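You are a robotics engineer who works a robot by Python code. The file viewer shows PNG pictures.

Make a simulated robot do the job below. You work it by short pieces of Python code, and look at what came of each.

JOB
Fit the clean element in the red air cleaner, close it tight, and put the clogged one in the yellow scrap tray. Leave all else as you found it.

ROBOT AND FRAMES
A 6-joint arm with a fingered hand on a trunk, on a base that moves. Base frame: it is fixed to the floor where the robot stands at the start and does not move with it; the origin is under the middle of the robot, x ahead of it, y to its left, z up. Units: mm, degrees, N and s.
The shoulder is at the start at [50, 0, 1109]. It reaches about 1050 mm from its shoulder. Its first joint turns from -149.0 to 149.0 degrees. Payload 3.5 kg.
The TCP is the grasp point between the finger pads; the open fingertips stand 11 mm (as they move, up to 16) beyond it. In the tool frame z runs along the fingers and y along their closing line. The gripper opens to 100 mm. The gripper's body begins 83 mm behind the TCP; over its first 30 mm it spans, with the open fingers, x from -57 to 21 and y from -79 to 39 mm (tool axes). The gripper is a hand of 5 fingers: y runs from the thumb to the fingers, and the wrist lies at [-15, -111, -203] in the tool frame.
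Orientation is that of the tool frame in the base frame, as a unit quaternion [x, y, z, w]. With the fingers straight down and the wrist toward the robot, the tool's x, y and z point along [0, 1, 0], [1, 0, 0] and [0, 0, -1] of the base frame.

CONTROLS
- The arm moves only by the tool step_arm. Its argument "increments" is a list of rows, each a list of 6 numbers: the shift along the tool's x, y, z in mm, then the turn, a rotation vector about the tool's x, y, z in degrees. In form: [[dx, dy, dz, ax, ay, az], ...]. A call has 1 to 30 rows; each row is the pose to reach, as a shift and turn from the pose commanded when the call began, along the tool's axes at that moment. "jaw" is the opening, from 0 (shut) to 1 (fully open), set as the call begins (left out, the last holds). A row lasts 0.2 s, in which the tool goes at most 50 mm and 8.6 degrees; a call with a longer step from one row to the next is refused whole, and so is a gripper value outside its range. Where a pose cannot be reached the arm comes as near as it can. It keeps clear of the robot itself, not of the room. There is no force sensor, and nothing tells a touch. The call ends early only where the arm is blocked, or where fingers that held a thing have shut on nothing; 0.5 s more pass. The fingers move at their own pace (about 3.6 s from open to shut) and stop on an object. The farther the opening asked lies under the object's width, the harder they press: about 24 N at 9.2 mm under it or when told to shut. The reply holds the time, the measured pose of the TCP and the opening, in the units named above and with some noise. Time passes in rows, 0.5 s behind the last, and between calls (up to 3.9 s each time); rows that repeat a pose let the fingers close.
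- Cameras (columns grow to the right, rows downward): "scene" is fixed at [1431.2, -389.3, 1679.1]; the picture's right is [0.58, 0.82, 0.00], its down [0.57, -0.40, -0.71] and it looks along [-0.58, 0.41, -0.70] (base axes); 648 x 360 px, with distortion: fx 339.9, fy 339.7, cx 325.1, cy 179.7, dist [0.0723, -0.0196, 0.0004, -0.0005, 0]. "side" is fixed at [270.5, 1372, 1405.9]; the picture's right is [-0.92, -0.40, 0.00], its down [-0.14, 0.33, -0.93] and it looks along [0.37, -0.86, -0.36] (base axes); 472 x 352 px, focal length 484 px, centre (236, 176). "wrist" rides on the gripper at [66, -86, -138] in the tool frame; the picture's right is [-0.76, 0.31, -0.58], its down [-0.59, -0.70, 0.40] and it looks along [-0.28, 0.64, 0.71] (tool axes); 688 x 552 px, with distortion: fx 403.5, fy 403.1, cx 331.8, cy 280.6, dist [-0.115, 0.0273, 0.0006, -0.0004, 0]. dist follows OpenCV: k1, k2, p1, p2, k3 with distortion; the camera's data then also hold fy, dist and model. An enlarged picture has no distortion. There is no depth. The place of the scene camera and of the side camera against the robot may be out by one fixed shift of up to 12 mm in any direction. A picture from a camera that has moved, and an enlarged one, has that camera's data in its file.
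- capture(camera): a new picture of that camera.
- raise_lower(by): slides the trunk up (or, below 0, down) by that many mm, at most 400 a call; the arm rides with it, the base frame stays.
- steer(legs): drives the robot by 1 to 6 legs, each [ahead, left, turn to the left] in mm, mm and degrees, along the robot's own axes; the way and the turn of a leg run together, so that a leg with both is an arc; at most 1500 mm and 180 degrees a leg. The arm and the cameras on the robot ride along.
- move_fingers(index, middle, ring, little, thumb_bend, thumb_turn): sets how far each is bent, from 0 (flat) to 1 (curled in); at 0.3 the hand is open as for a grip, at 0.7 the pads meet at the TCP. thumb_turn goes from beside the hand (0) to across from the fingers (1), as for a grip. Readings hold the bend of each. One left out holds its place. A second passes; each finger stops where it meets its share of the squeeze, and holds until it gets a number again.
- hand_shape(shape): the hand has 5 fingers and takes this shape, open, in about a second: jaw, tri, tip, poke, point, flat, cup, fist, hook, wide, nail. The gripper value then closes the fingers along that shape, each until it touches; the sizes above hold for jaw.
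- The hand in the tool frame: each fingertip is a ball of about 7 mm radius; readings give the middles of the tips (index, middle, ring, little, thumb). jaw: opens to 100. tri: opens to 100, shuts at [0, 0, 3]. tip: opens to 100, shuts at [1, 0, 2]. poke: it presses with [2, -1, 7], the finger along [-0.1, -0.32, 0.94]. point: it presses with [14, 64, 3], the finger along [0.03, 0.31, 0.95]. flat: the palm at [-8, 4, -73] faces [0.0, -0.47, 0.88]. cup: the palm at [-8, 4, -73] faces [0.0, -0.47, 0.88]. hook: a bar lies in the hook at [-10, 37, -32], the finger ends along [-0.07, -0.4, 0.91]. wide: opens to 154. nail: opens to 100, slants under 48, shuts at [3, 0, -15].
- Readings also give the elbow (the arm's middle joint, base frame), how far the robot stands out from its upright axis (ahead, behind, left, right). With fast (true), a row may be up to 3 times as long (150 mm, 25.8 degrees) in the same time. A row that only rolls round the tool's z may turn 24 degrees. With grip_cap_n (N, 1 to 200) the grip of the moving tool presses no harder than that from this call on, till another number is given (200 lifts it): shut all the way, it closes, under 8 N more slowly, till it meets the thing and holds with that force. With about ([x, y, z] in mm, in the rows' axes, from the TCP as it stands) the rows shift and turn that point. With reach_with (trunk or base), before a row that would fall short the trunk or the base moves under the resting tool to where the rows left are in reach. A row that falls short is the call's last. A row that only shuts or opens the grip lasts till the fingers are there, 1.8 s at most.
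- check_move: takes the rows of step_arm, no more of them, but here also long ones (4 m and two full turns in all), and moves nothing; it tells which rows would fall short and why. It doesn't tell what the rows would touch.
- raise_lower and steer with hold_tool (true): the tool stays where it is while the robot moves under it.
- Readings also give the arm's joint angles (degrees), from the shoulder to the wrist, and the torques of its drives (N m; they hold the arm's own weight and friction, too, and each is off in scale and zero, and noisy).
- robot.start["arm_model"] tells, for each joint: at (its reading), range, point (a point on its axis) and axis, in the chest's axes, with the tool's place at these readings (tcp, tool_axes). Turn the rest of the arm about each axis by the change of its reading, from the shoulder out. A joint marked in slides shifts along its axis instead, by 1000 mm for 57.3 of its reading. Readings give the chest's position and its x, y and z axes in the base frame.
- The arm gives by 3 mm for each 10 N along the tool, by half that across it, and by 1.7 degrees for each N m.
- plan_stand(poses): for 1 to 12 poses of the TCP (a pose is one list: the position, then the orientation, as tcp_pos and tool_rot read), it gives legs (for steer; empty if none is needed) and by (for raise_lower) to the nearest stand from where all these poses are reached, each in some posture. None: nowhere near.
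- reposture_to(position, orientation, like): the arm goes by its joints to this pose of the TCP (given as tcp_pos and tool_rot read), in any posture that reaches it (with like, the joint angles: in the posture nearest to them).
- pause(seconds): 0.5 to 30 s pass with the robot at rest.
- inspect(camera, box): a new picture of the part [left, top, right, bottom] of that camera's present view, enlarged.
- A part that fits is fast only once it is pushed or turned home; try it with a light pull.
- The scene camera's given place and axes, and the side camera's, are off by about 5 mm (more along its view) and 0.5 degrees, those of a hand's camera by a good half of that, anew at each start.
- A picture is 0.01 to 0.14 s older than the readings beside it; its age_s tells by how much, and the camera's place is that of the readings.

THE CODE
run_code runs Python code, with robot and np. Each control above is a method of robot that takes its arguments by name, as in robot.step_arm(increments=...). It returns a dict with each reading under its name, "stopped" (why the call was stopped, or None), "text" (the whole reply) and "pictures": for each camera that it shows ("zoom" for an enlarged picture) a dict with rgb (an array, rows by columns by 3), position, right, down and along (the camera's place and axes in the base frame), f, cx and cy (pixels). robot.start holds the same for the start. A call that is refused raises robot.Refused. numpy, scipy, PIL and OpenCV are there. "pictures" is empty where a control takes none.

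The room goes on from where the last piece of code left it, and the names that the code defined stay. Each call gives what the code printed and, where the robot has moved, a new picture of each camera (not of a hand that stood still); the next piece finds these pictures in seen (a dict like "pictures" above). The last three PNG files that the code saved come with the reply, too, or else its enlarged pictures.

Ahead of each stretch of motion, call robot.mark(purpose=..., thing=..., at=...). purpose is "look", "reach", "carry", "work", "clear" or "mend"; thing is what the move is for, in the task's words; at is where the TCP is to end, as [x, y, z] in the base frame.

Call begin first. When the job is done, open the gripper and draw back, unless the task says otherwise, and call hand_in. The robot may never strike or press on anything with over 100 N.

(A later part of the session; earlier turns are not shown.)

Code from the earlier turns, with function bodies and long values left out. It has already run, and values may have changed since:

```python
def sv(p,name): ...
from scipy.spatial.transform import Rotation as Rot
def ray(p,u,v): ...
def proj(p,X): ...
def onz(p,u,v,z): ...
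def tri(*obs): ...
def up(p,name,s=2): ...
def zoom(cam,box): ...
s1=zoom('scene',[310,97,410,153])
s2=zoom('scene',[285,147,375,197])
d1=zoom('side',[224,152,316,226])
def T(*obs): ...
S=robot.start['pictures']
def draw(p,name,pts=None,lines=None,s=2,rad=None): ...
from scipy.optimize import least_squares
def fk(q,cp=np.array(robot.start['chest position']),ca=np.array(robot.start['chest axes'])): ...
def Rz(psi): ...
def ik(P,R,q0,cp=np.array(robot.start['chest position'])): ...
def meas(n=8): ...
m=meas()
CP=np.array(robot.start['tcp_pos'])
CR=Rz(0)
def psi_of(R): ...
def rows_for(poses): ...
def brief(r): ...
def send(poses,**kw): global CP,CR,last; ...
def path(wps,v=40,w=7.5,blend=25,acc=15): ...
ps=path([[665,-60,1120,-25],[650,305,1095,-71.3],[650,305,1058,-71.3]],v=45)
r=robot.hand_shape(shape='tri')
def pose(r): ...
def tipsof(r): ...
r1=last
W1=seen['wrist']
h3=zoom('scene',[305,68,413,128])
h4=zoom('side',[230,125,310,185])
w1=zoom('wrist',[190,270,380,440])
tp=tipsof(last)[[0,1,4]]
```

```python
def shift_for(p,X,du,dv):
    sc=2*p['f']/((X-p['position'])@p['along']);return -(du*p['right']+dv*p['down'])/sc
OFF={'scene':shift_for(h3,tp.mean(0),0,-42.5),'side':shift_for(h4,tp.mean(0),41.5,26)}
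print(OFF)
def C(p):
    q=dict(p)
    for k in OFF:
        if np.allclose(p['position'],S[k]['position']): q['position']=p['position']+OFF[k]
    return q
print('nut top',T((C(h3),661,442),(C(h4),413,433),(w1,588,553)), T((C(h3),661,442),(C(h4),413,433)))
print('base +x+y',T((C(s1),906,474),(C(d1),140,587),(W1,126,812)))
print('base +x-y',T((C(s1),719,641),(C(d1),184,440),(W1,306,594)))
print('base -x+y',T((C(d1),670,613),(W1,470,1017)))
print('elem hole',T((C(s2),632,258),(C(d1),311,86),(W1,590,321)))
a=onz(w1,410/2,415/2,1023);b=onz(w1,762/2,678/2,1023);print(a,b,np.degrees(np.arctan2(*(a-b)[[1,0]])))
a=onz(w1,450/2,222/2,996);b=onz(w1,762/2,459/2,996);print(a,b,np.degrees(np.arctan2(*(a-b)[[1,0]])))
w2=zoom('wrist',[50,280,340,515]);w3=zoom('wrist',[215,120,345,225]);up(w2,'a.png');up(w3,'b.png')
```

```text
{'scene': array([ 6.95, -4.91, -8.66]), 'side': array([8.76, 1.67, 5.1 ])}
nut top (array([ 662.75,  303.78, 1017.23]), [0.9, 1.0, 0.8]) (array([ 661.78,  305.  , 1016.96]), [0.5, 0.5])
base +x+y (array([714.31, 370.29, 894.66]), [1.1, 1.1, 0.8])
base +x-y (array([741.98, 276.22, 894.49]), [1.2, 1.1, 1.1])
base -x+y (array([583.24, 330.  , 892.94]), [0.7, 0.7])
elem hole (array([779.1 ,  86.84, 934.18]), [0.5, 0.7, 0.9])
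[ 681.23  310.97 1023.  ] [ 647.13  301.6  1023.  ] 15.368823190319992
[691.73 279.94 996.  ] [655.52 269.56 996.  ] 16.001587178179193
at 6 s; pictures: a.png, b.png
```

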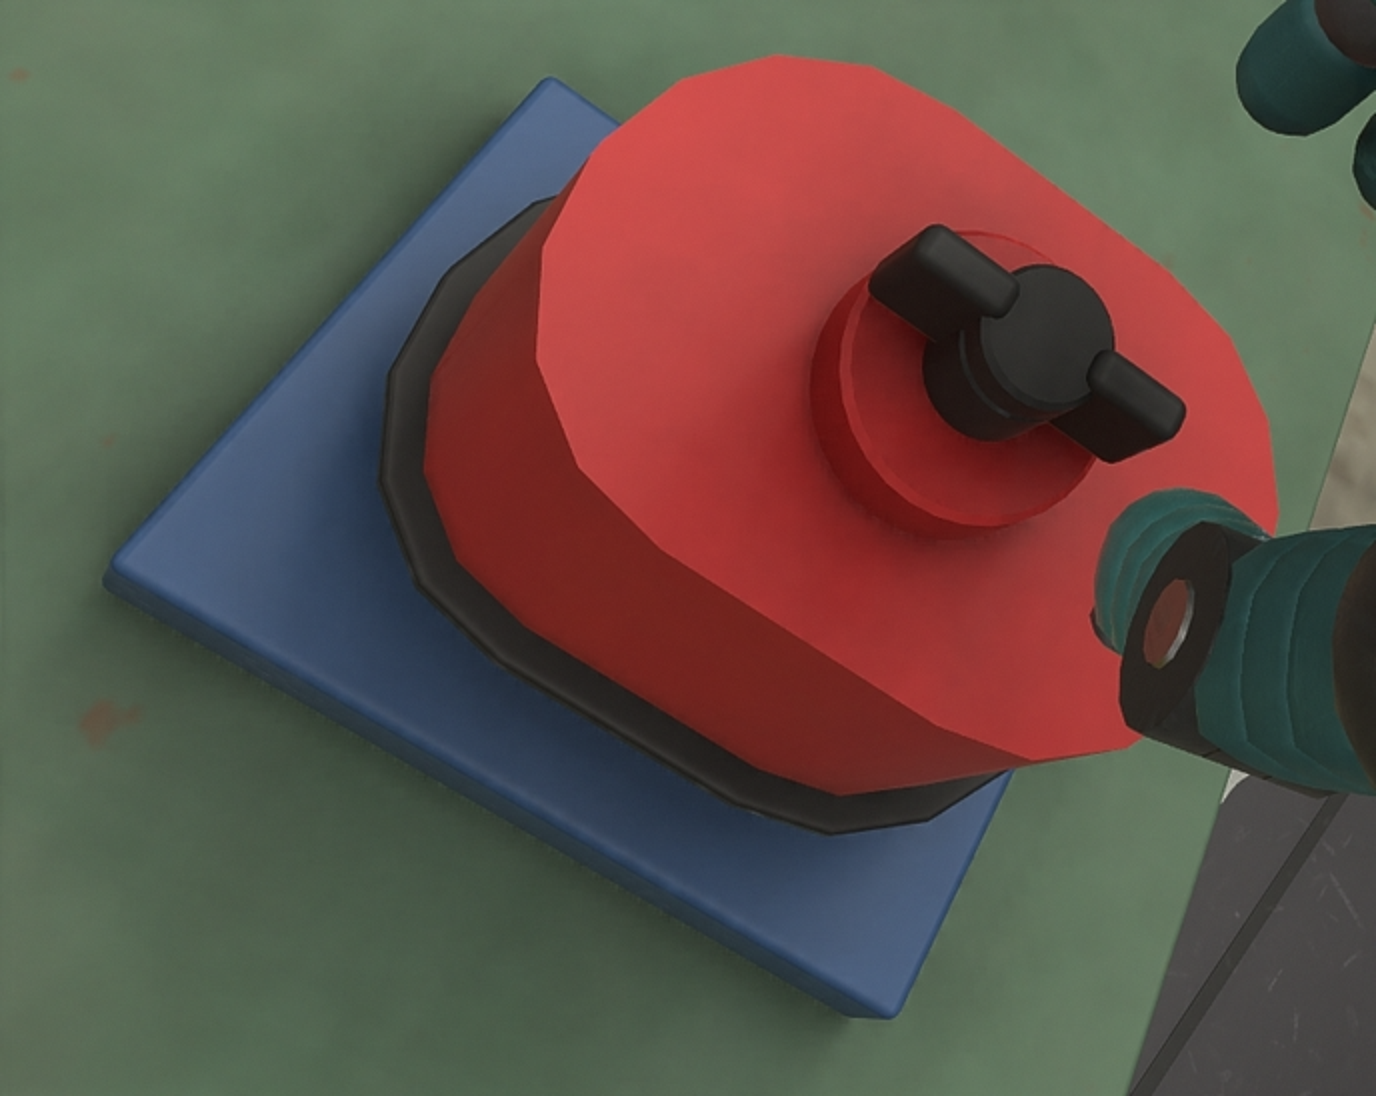

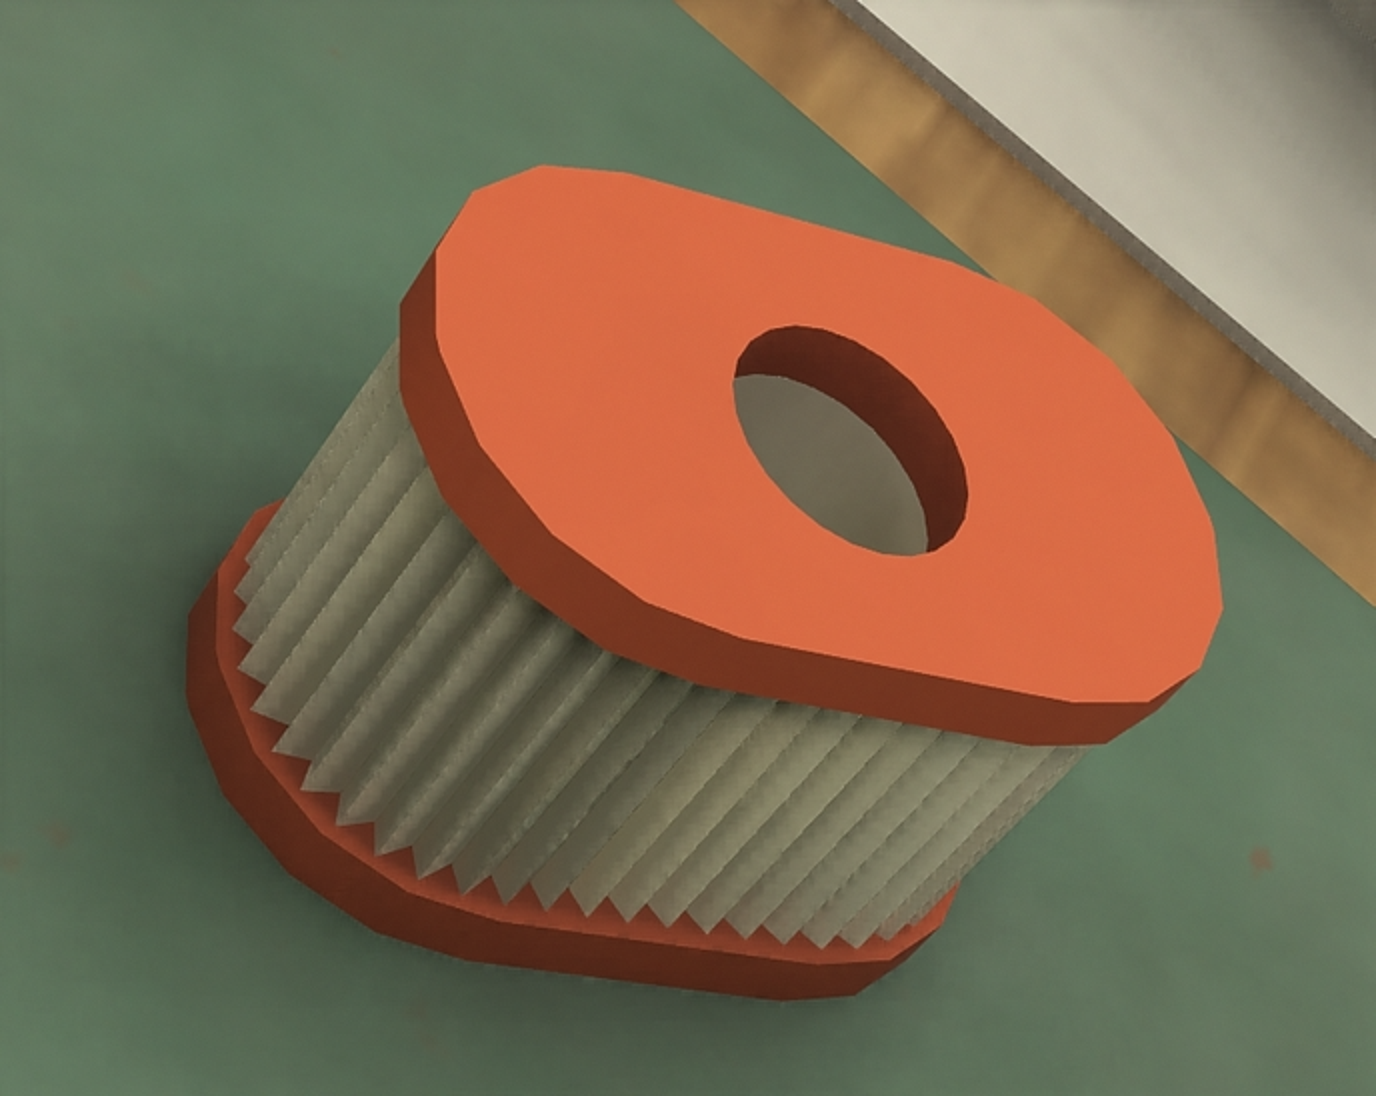

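```python
def stad(c,ang,h,r,z=None,close=False):
    # vertex 0 at (+h,+r), going clockwise round the +end, then the -end
    a=np.radians(np.r_[np.linspace(90,-90,9),np.linspace(-90,-270,9)])
    L=np.stack([np.r_[[h]*9,[-h]*9]+r*np.cos(a),r*np.sin(a),np.zeros(18)],1)
    X=L@Rot.from_euler('z',ang,degrees=True).as_matrix().T+np.array([c[0],c[1],c[2] if z is None else z])
    return np.r_[X,X[:1]] if close else X
def circ(c,r,R=np.eye(3)):
    a=np.linspace(0,2*np.pi,49);return np.array(c)+np.stack([r*np.cos(a),r*np.sin(a),0*a],1)@R.T
def fitstad(p,pts,z,x0):
    idx=list(pts);uv=np.array([pts[i] for i in idx])/2
    f=lambda x:(proj(p,stad(x[:2],x[2],x[3],x[4],z)[idx])-uv).ravel()
    r=least_squares(f,x0);return r.x,np.abs(r.fun).max()
cv_={0:(665,551),1:(579,467),2:(536,357),3:(542,247),4:(590,153),5:(682,80),6:(779,55),7:(873,67),8:(953,107),9:(1171,272),10:(1233,339),11:(1270,428),16:(1033,760),17:(935,724)}
for z in (990,992,994): print(z,fitstad(w2,cv_,z,[662,304,16,17,36]))
el=dict(zip([17,16,15,14,13,12,11,10,9,8,7,6,5,4,3,2,1,0][::-1],[(741,637),(643,600),(552,533),(479,443),(437,342),(437,252),(473,191),(542,165),(628,173),(945,260),(1031,296),(1109,359),(1174,440),(1213,527),(1223,607),(1201,668),(1149,701),(1071,702)]))
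for z in (932,934,936): print(z,fitstad(w3,el,z,[779,86,56,17,30]))
xc=fitstad(w2,cv_,992,[662,304,16,17,36])[0];xe=fitstad(w3,el,934,[779,86,56,17,30])[0]
def zfit(p,x,pts):
    idx=list(pts);uv=np.array([pts[i] for i in idx])/2
    r=least_squares(lambda z:(proj(p,stad(x[:2],x[2],x[3],x[4],z[0])[idx])-uv).ravel(),[900.]);return r.x,np.abs(r.fun).max()
print('cover bottom',zfit(w2,xc,{3:(430,382),2:(424,469),1:(457,558),0:(524,626),16:(838,795)}))
print('el bottom',zfit(w3,xe,{0:(467,961),1:(375,930),4:(186,694),16:(855,995)}),'cap',zfit(w3,xe,{5:(400,304),16:(1105,744),4:(401,394)}))
L=[stad(xc[:2],*xc[2:],z=z,close=True) for z in (992,929)]+[circ([*xc[:2],1001.5],18.5),circ([*xc[:2],1017],8.3)]+[stad(xe[:2],*xe[2:],z=z,close=True) for z in (934,877)]
draw(C(s1),'a.png',lines=L);draw(C(d1),'b.png',lines=L);draw(w2,'c.png',lines=L)
```

```text
990 (array([663.26, 304.26,  16.09,  19.17,  34.58]), np.float64(3.5959754578124716))
992 (array([663.49, 305.27,  16.09,  18.98,  34.25]), np.float64(3.595975302441076))
994 (array([663.71, 306.29,  16.09,  18.8 ,  33.91]), np.float64(3.5959753310599325))
932 (array([780.48,  83.85,  58.12,  19.27,  27.94]), np.float64(3.2208263011773397))
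934 (array([779.78,  86.31,  58.12,  19.12,  27.72]), np.float64(3.2208261036180375))
936 (array([779.07,  88.77,  58.12,  18.98,  27.51]), np.float64(3.220826417655246))
cover bottom (array([929.1]), np.float64(3.1690548246072296))
el bottom (array([874.99]), np.float64(2.968471522838115)) cap (array([926.44]), np.float64(1.6350820480889183))
at 6 s; pictures: a.png, b.png, c.png
```

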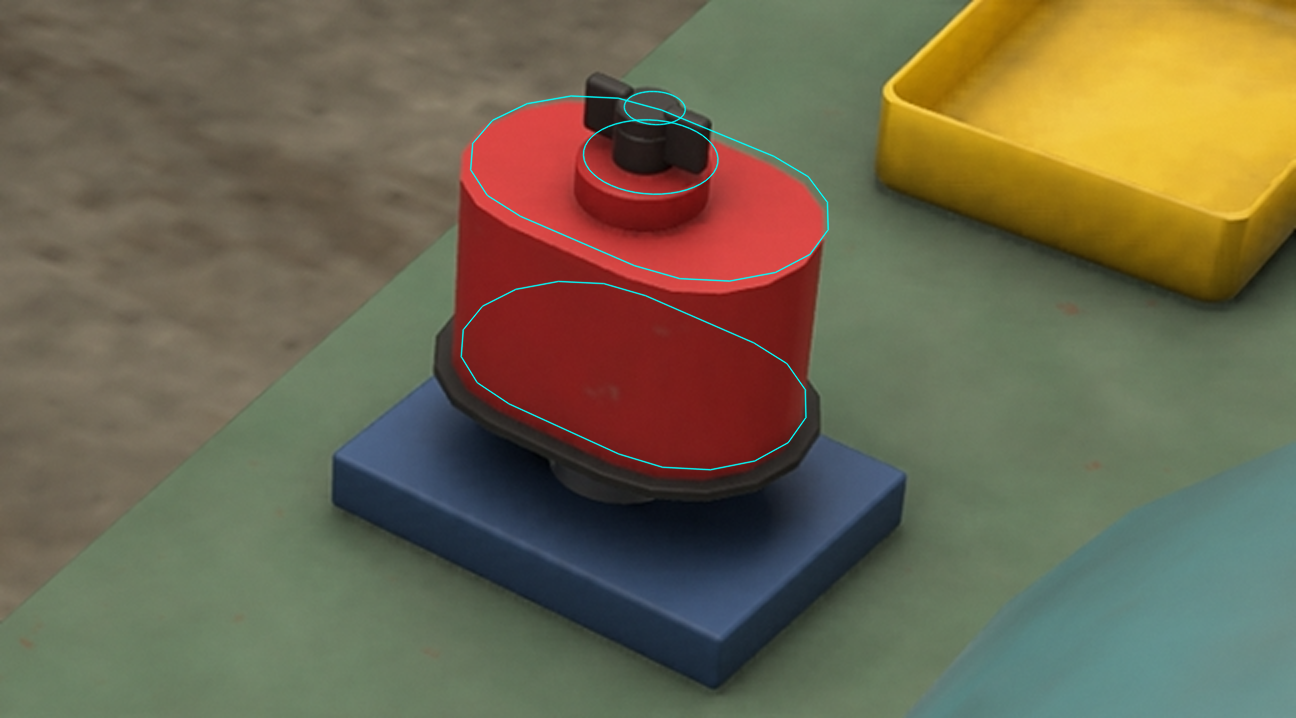

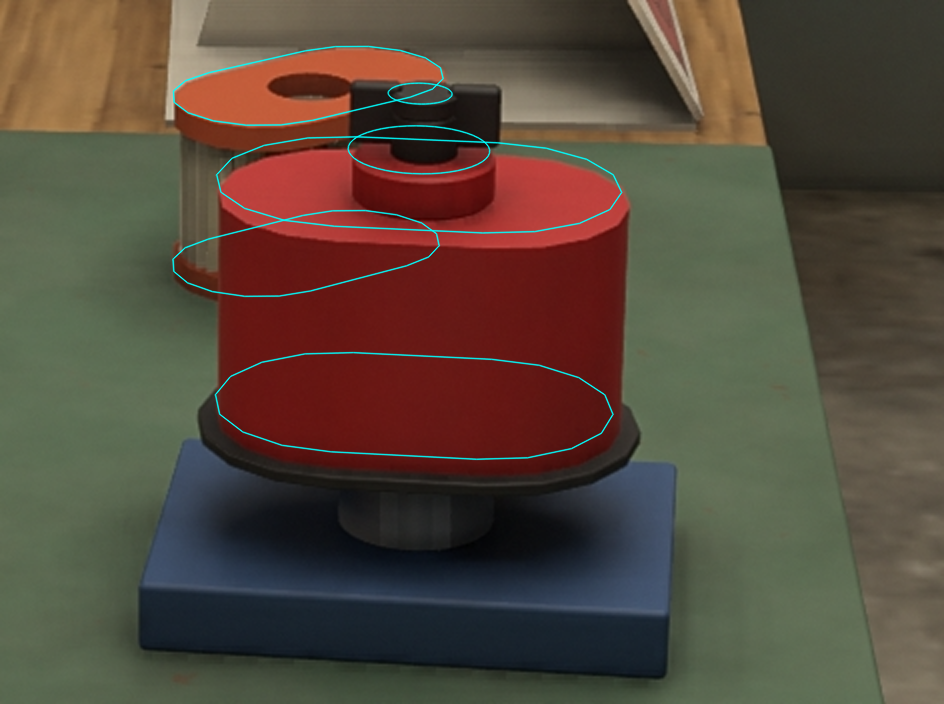

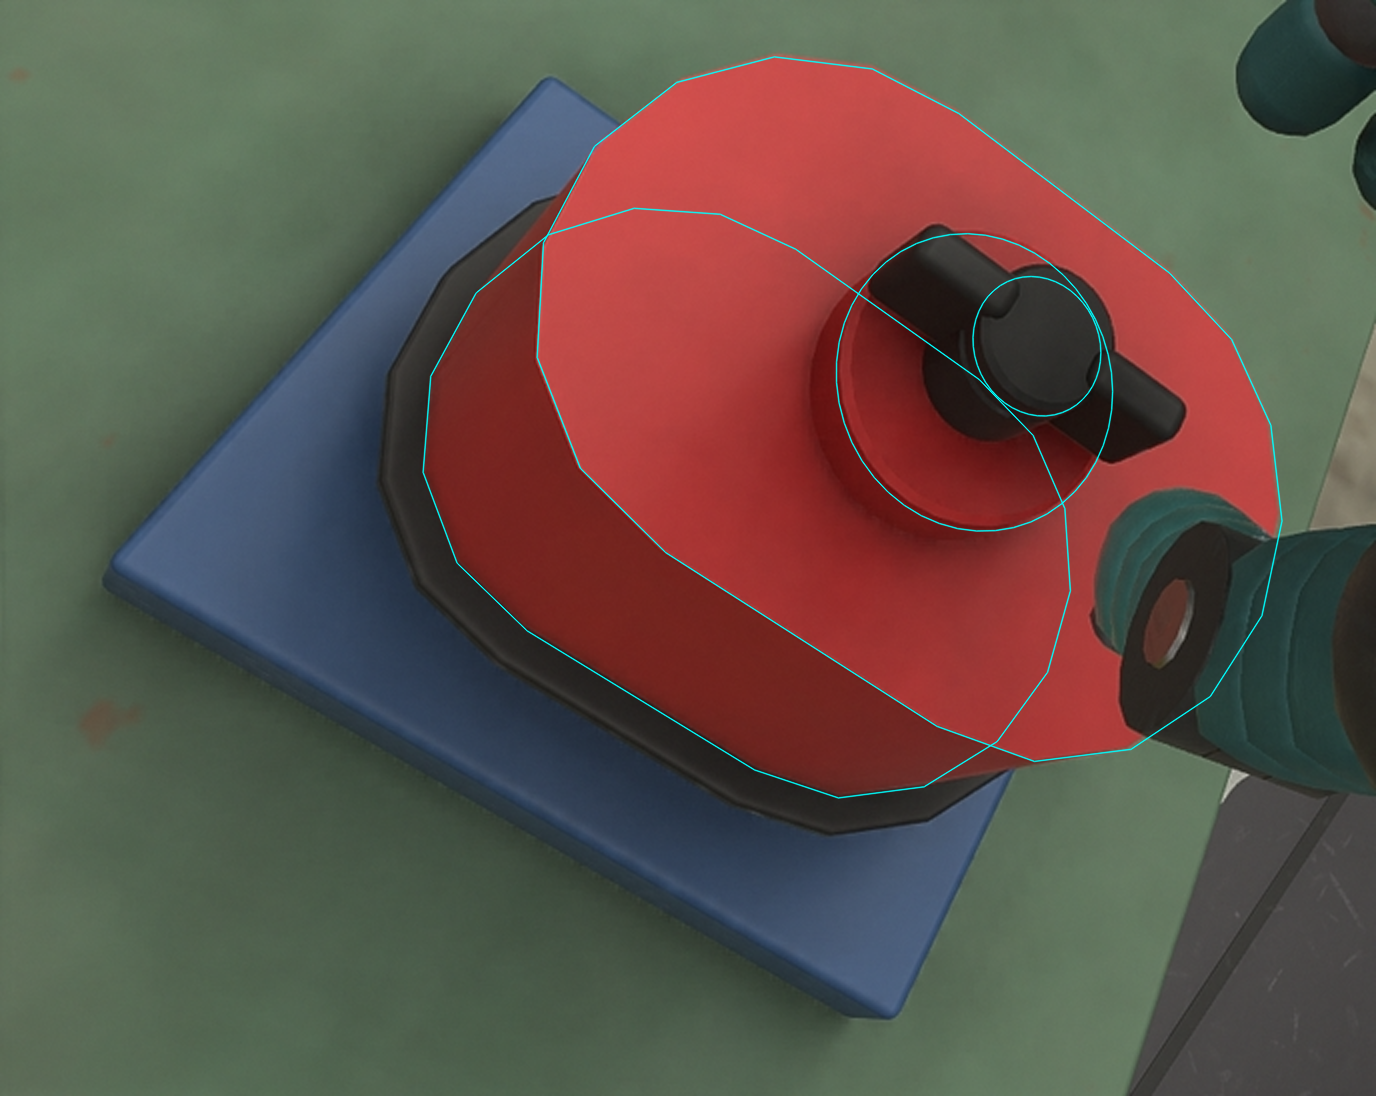

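```python
CP=CP+[1.8,0.2,0.7]
N=np.array([662.5,304.2])
send(path([[*N,1038,-74.3],[*N,1014,-74.3]],v=14,acc=8,blend=12),jaw=0.30)
def look(wb=[215,215,405,385],lines=None,pts=True):
    global ws,ss,ds
    ws=zoom('wrist',wb);ss=C(zoom('scene',[305,82,413,142]));ds=C(zoom('side',[226,135,305,194]))
    tp=tipsof(last)[[0,1,4]] if pts else None
    draw(ws,'a.png',tp,rad=7,lines=lines);draw(ss,'b.png',tp,rad=7,lines=lines);draw(ds,'c.png',tp,rad=7,lines=lines)
    print(last['fingertips'],last['joint torques'])
look(lines=[circ([*N,1017],8.3)])
```

```text
t 7.1 tcp [661.2, 302.4, 1014.6] psi -74.0 z [-0.001, -0.004, -1.0] | cmd [ 662.5  304.2 1014. ] -74.3 open 30.5 stopped None
[[7.4, 22.1, 3.9], [-9.2, 22.6, 3.1], [-24.1, -17.6, -41.0], [-34.0, -15.1, -48.7], [-0.1, -22.9, 3.5]] [0.7, 17.14, -1.1, 3.15, -0.41, -0.08, -0.19]
at 7 s; pictures: scene, wrist, side, a.png, b.png, c.png
```

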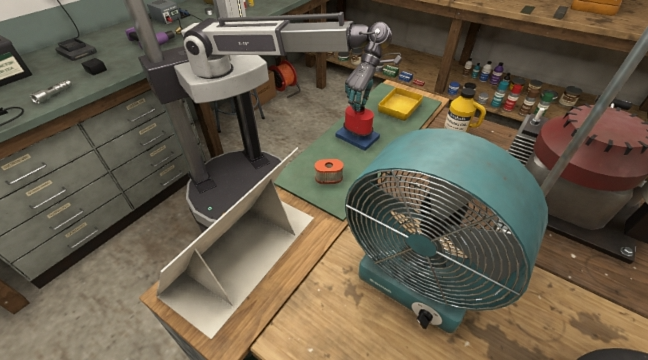

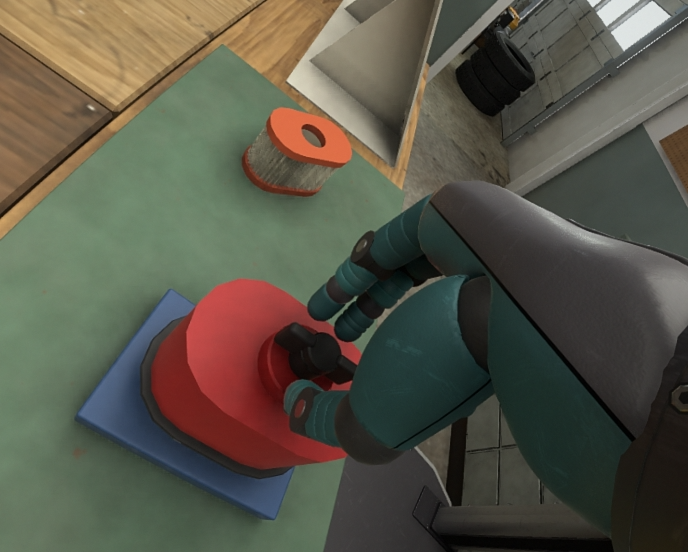

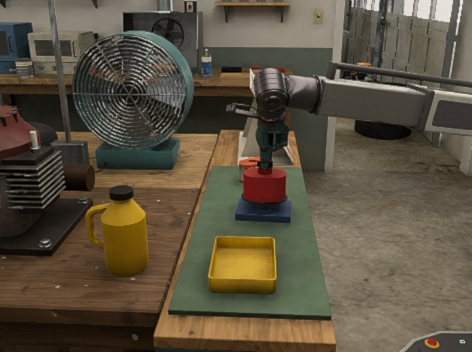

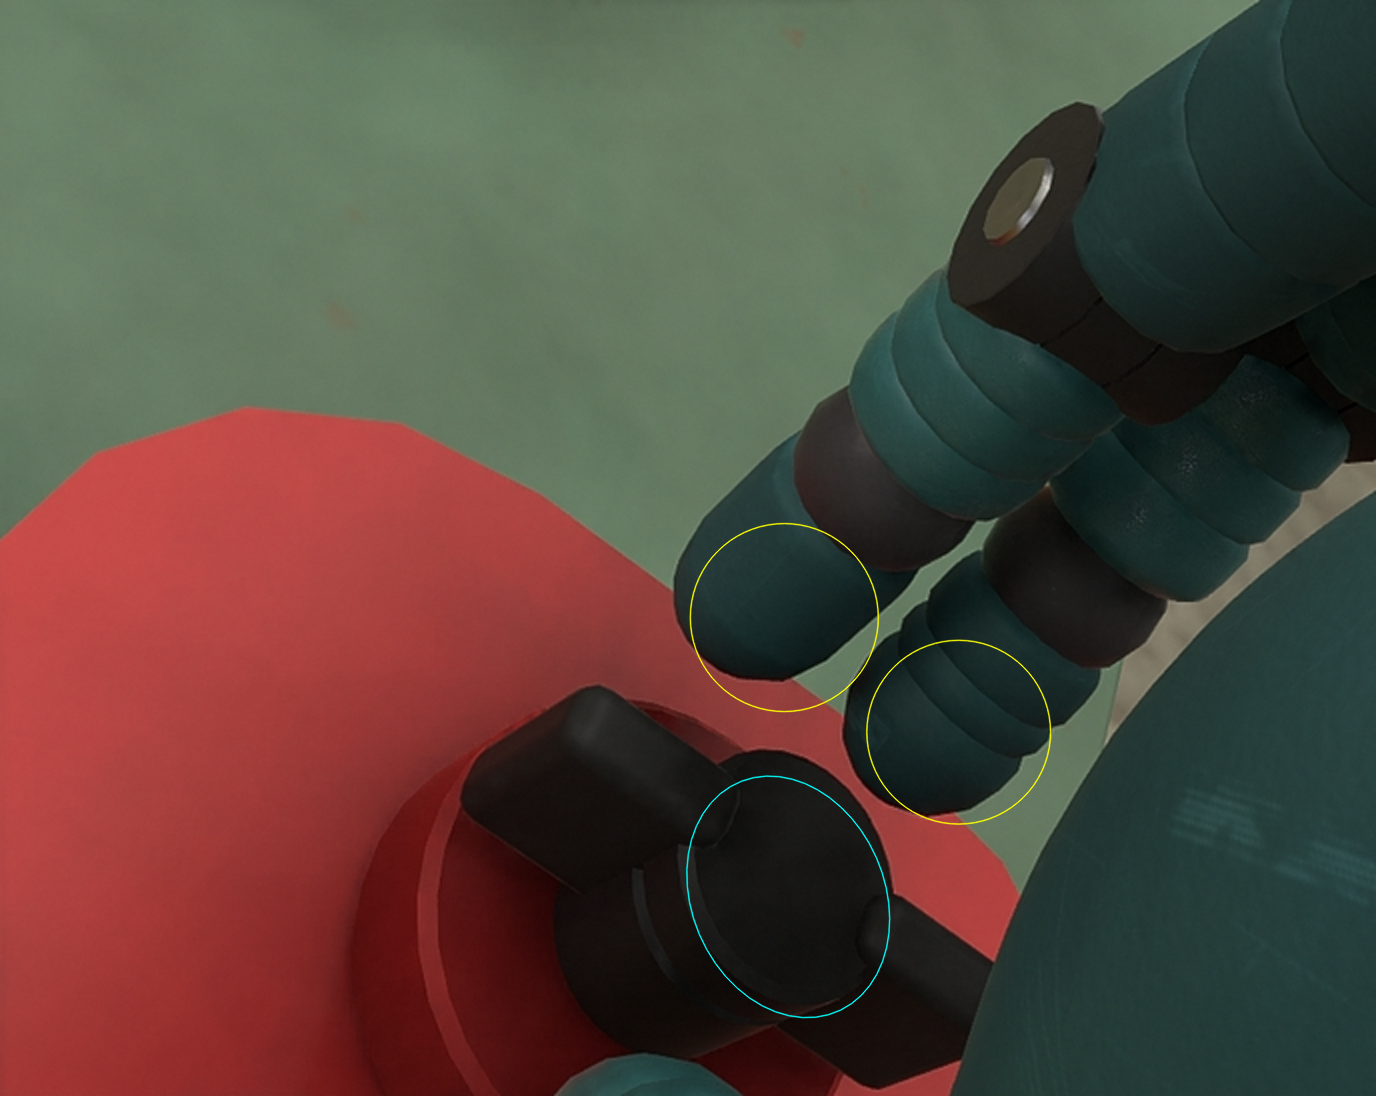

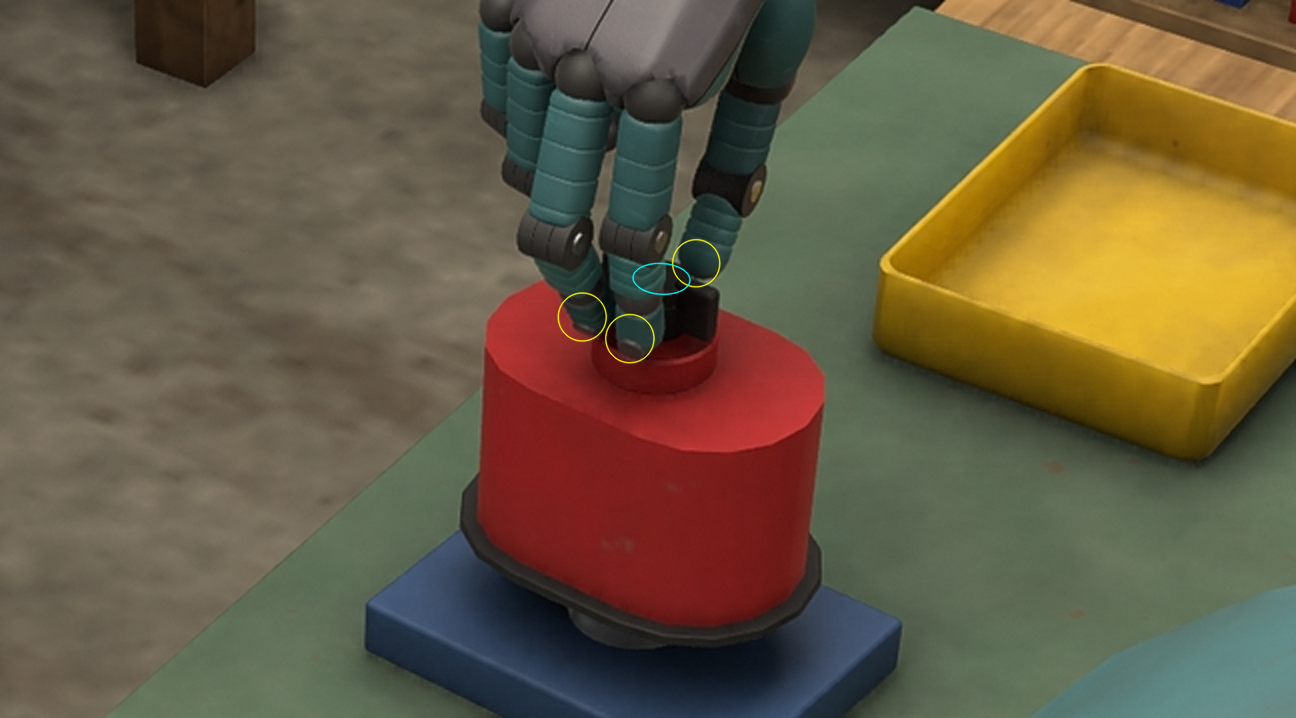

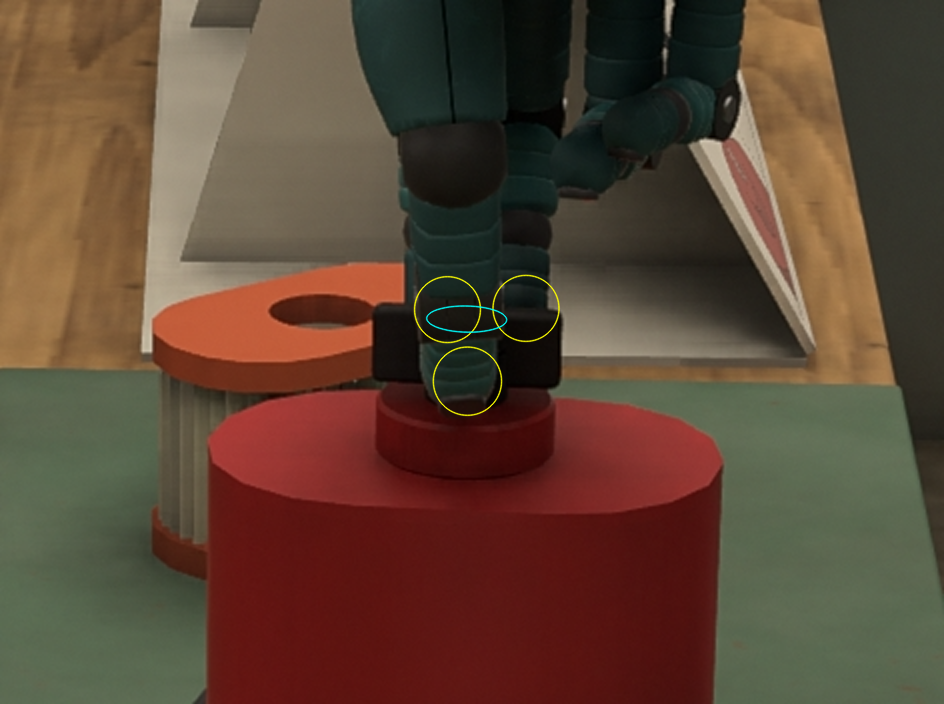

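```python
LOG=[(robot.start,S['wrist']),(r1,W1),(last,seen['wrist'])]
ws0,ss0,ds0=ws,ss,ds
robot.mark(purpose='work',thing='wing nut of the red air cleaner',at=[*N,1014])
send([(CP,CR)],jaw=0);print(last['fingertips'],last['pictures'].keys())
wg=zoom('wrist',[215,260,405,430])
send(path([[*N,1014.3,-29.3]],acc=20))
look([215,260,405,430],pts=False)
up(wg,'b.png')
```

```text
t 9.2 tcp [660.7, 303.7, 1015.0] psi -74.0 z [-0.001, -0.004, -1.0] | cmd [ 662.5  304.2 1014. ] -74.3 open 10.7 stopped None
[[7.8, 10.4, 3.2], [-8.0, 10.0, 4.0], [-23.5, -17.4, -45.8], [-31.8, -16.5, -54.9], [-0.3, -13.9, 2.2]] dict_keys([])
t 11.2 tcp [661.3, 305.0, 1013.9] psi -29.2 z [-0.003, 0.001, -1.0] | cmd [ 662.5  304.2 1014.3] -29.3 open 6.9 stopped None
[[8.8, 9.1, 2.7], [-12.7, 8.6, 3.2], [-22.2, -18.7, -55.4], [-31.6, -16.8, -61.5], [-0.6, -11.8, 2.6]] [-0.32, 15.84, -0.99, 3.0, -0.19, 0.4, -0.13]
at 11 s; pictures: scene, wrist, side, a.png, c.png, b.png
```

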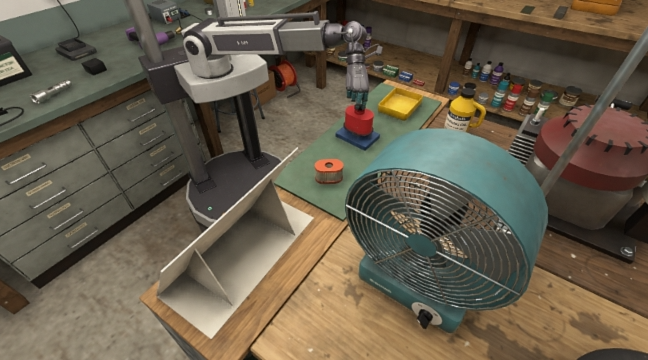

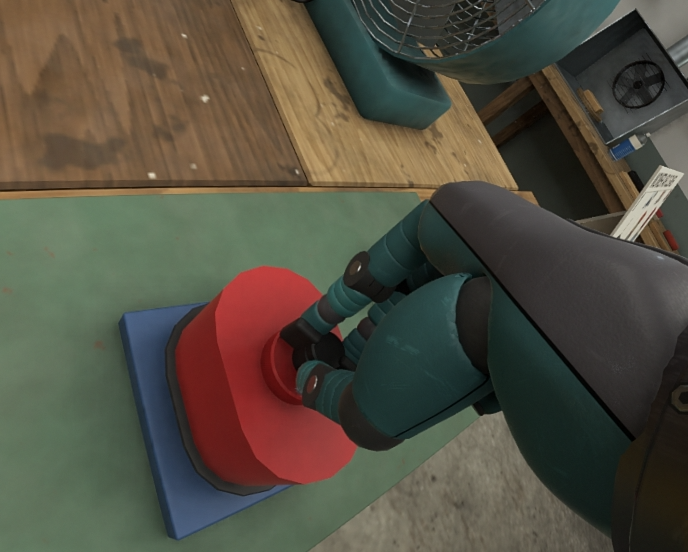

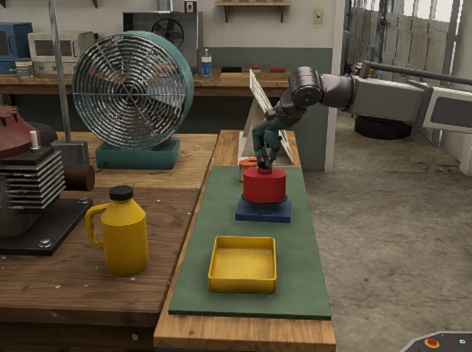

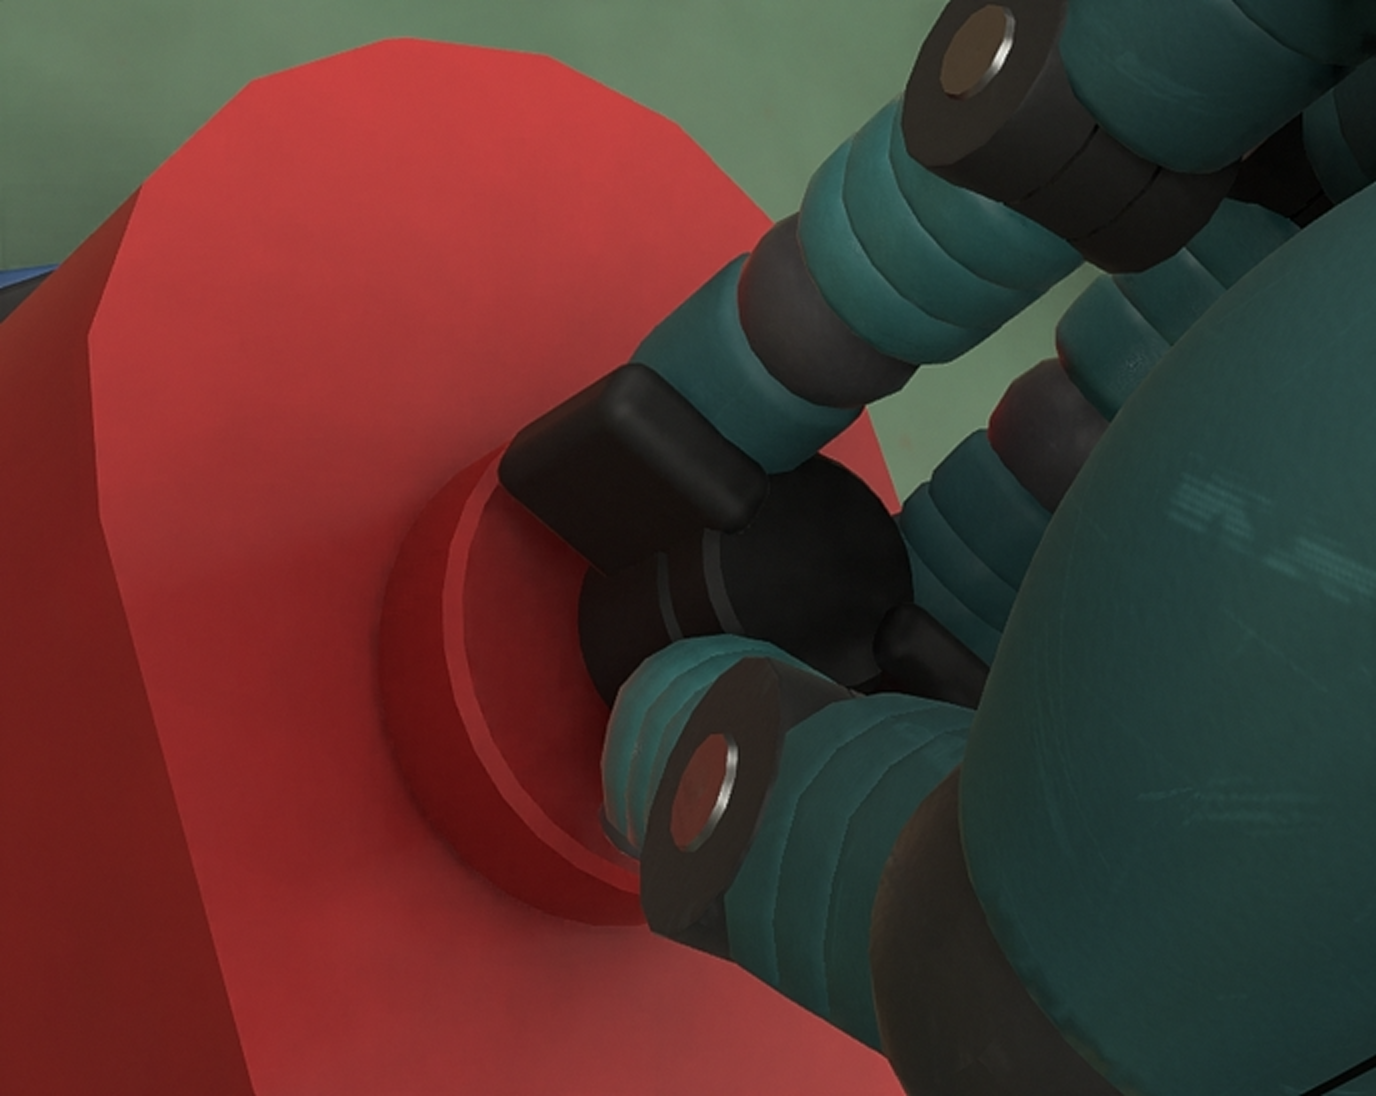

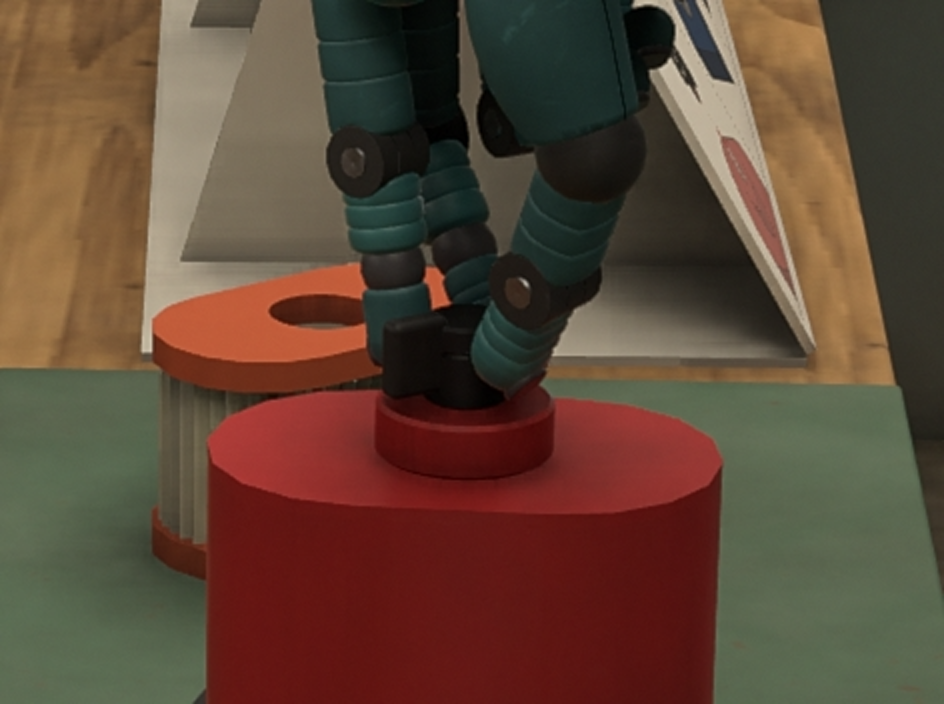

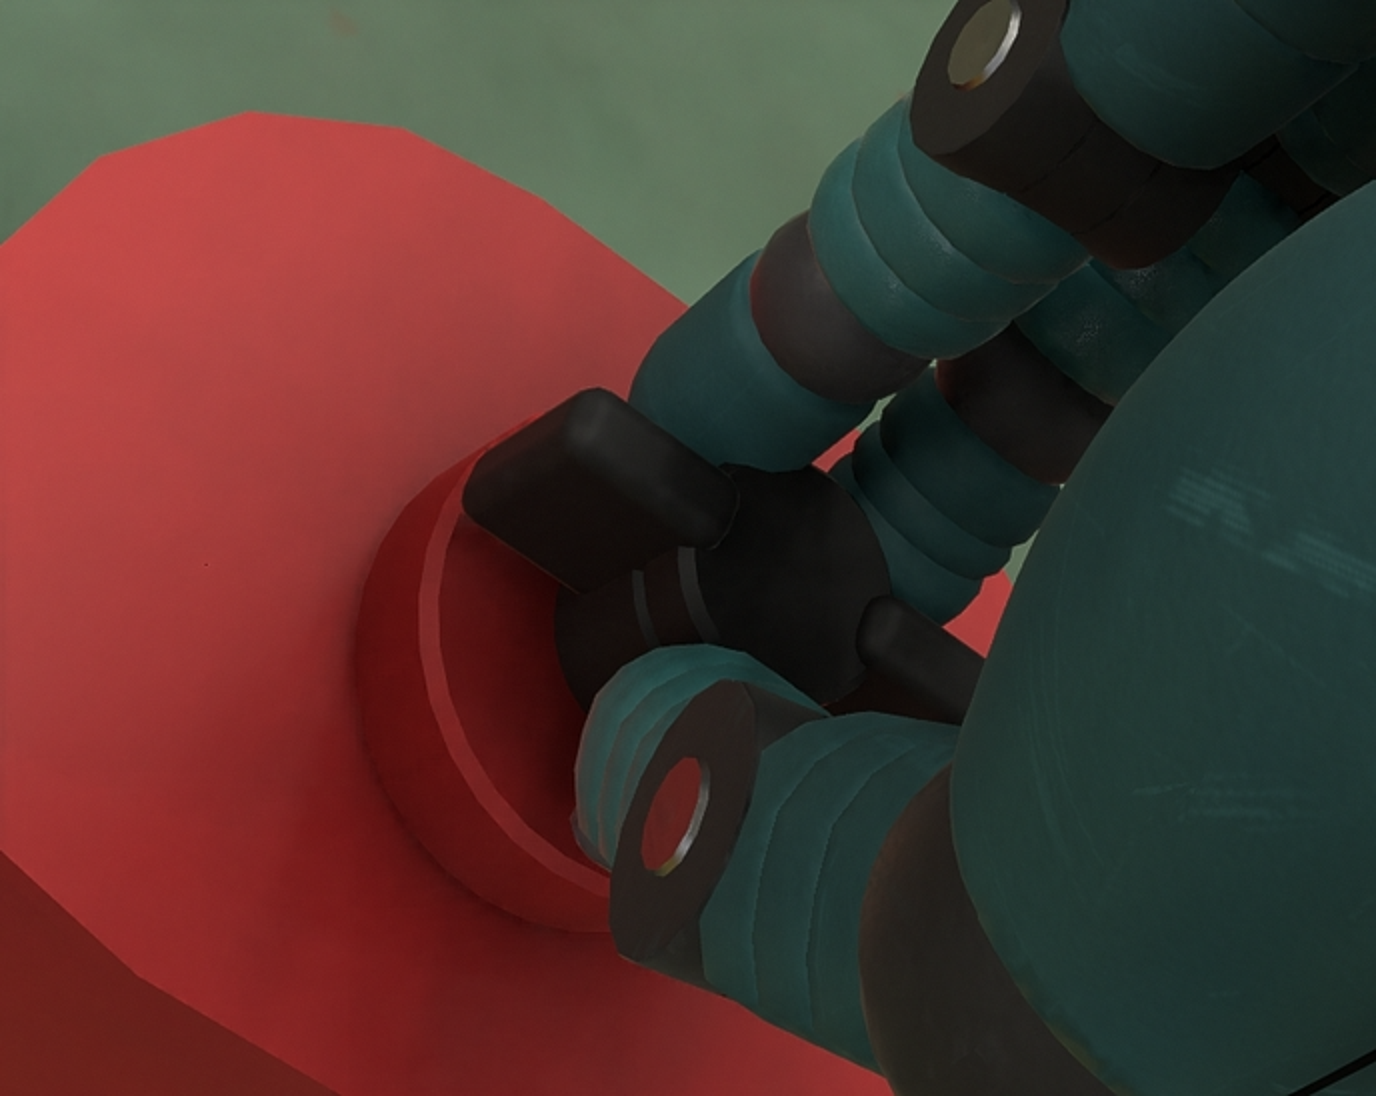

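```python
LOG.append((last,seen['wrist']));ws1=ws
send(path([[*N,1015.2,105.7]],w=8.3,acc=25))
look([215,260,405,430],pts=False,lines=[circ([*N,999],18.5)])
```

```text
t 14.8 tcp [662.1, 303.2, 1014.6] psi 89.3 z [0.0, 0.002, -1.0] | cmd [ 662.5  304.2 1015.2] 105.7 open 6.9 stopped None
[[8.1, 10.6, 2.6], [-11.2, 5.9, 2.3], [-22.2, -18.7, -55.4], [-31.6, -16.8, -61.5], [2.4, -12.4, 2.3]] [-2.13, 16.09, -0.86, 0.6, 1.23, -0.57, 0.16]
at 15 s; pictures: scene, wrist, side, a.png, b.png, c.png
```

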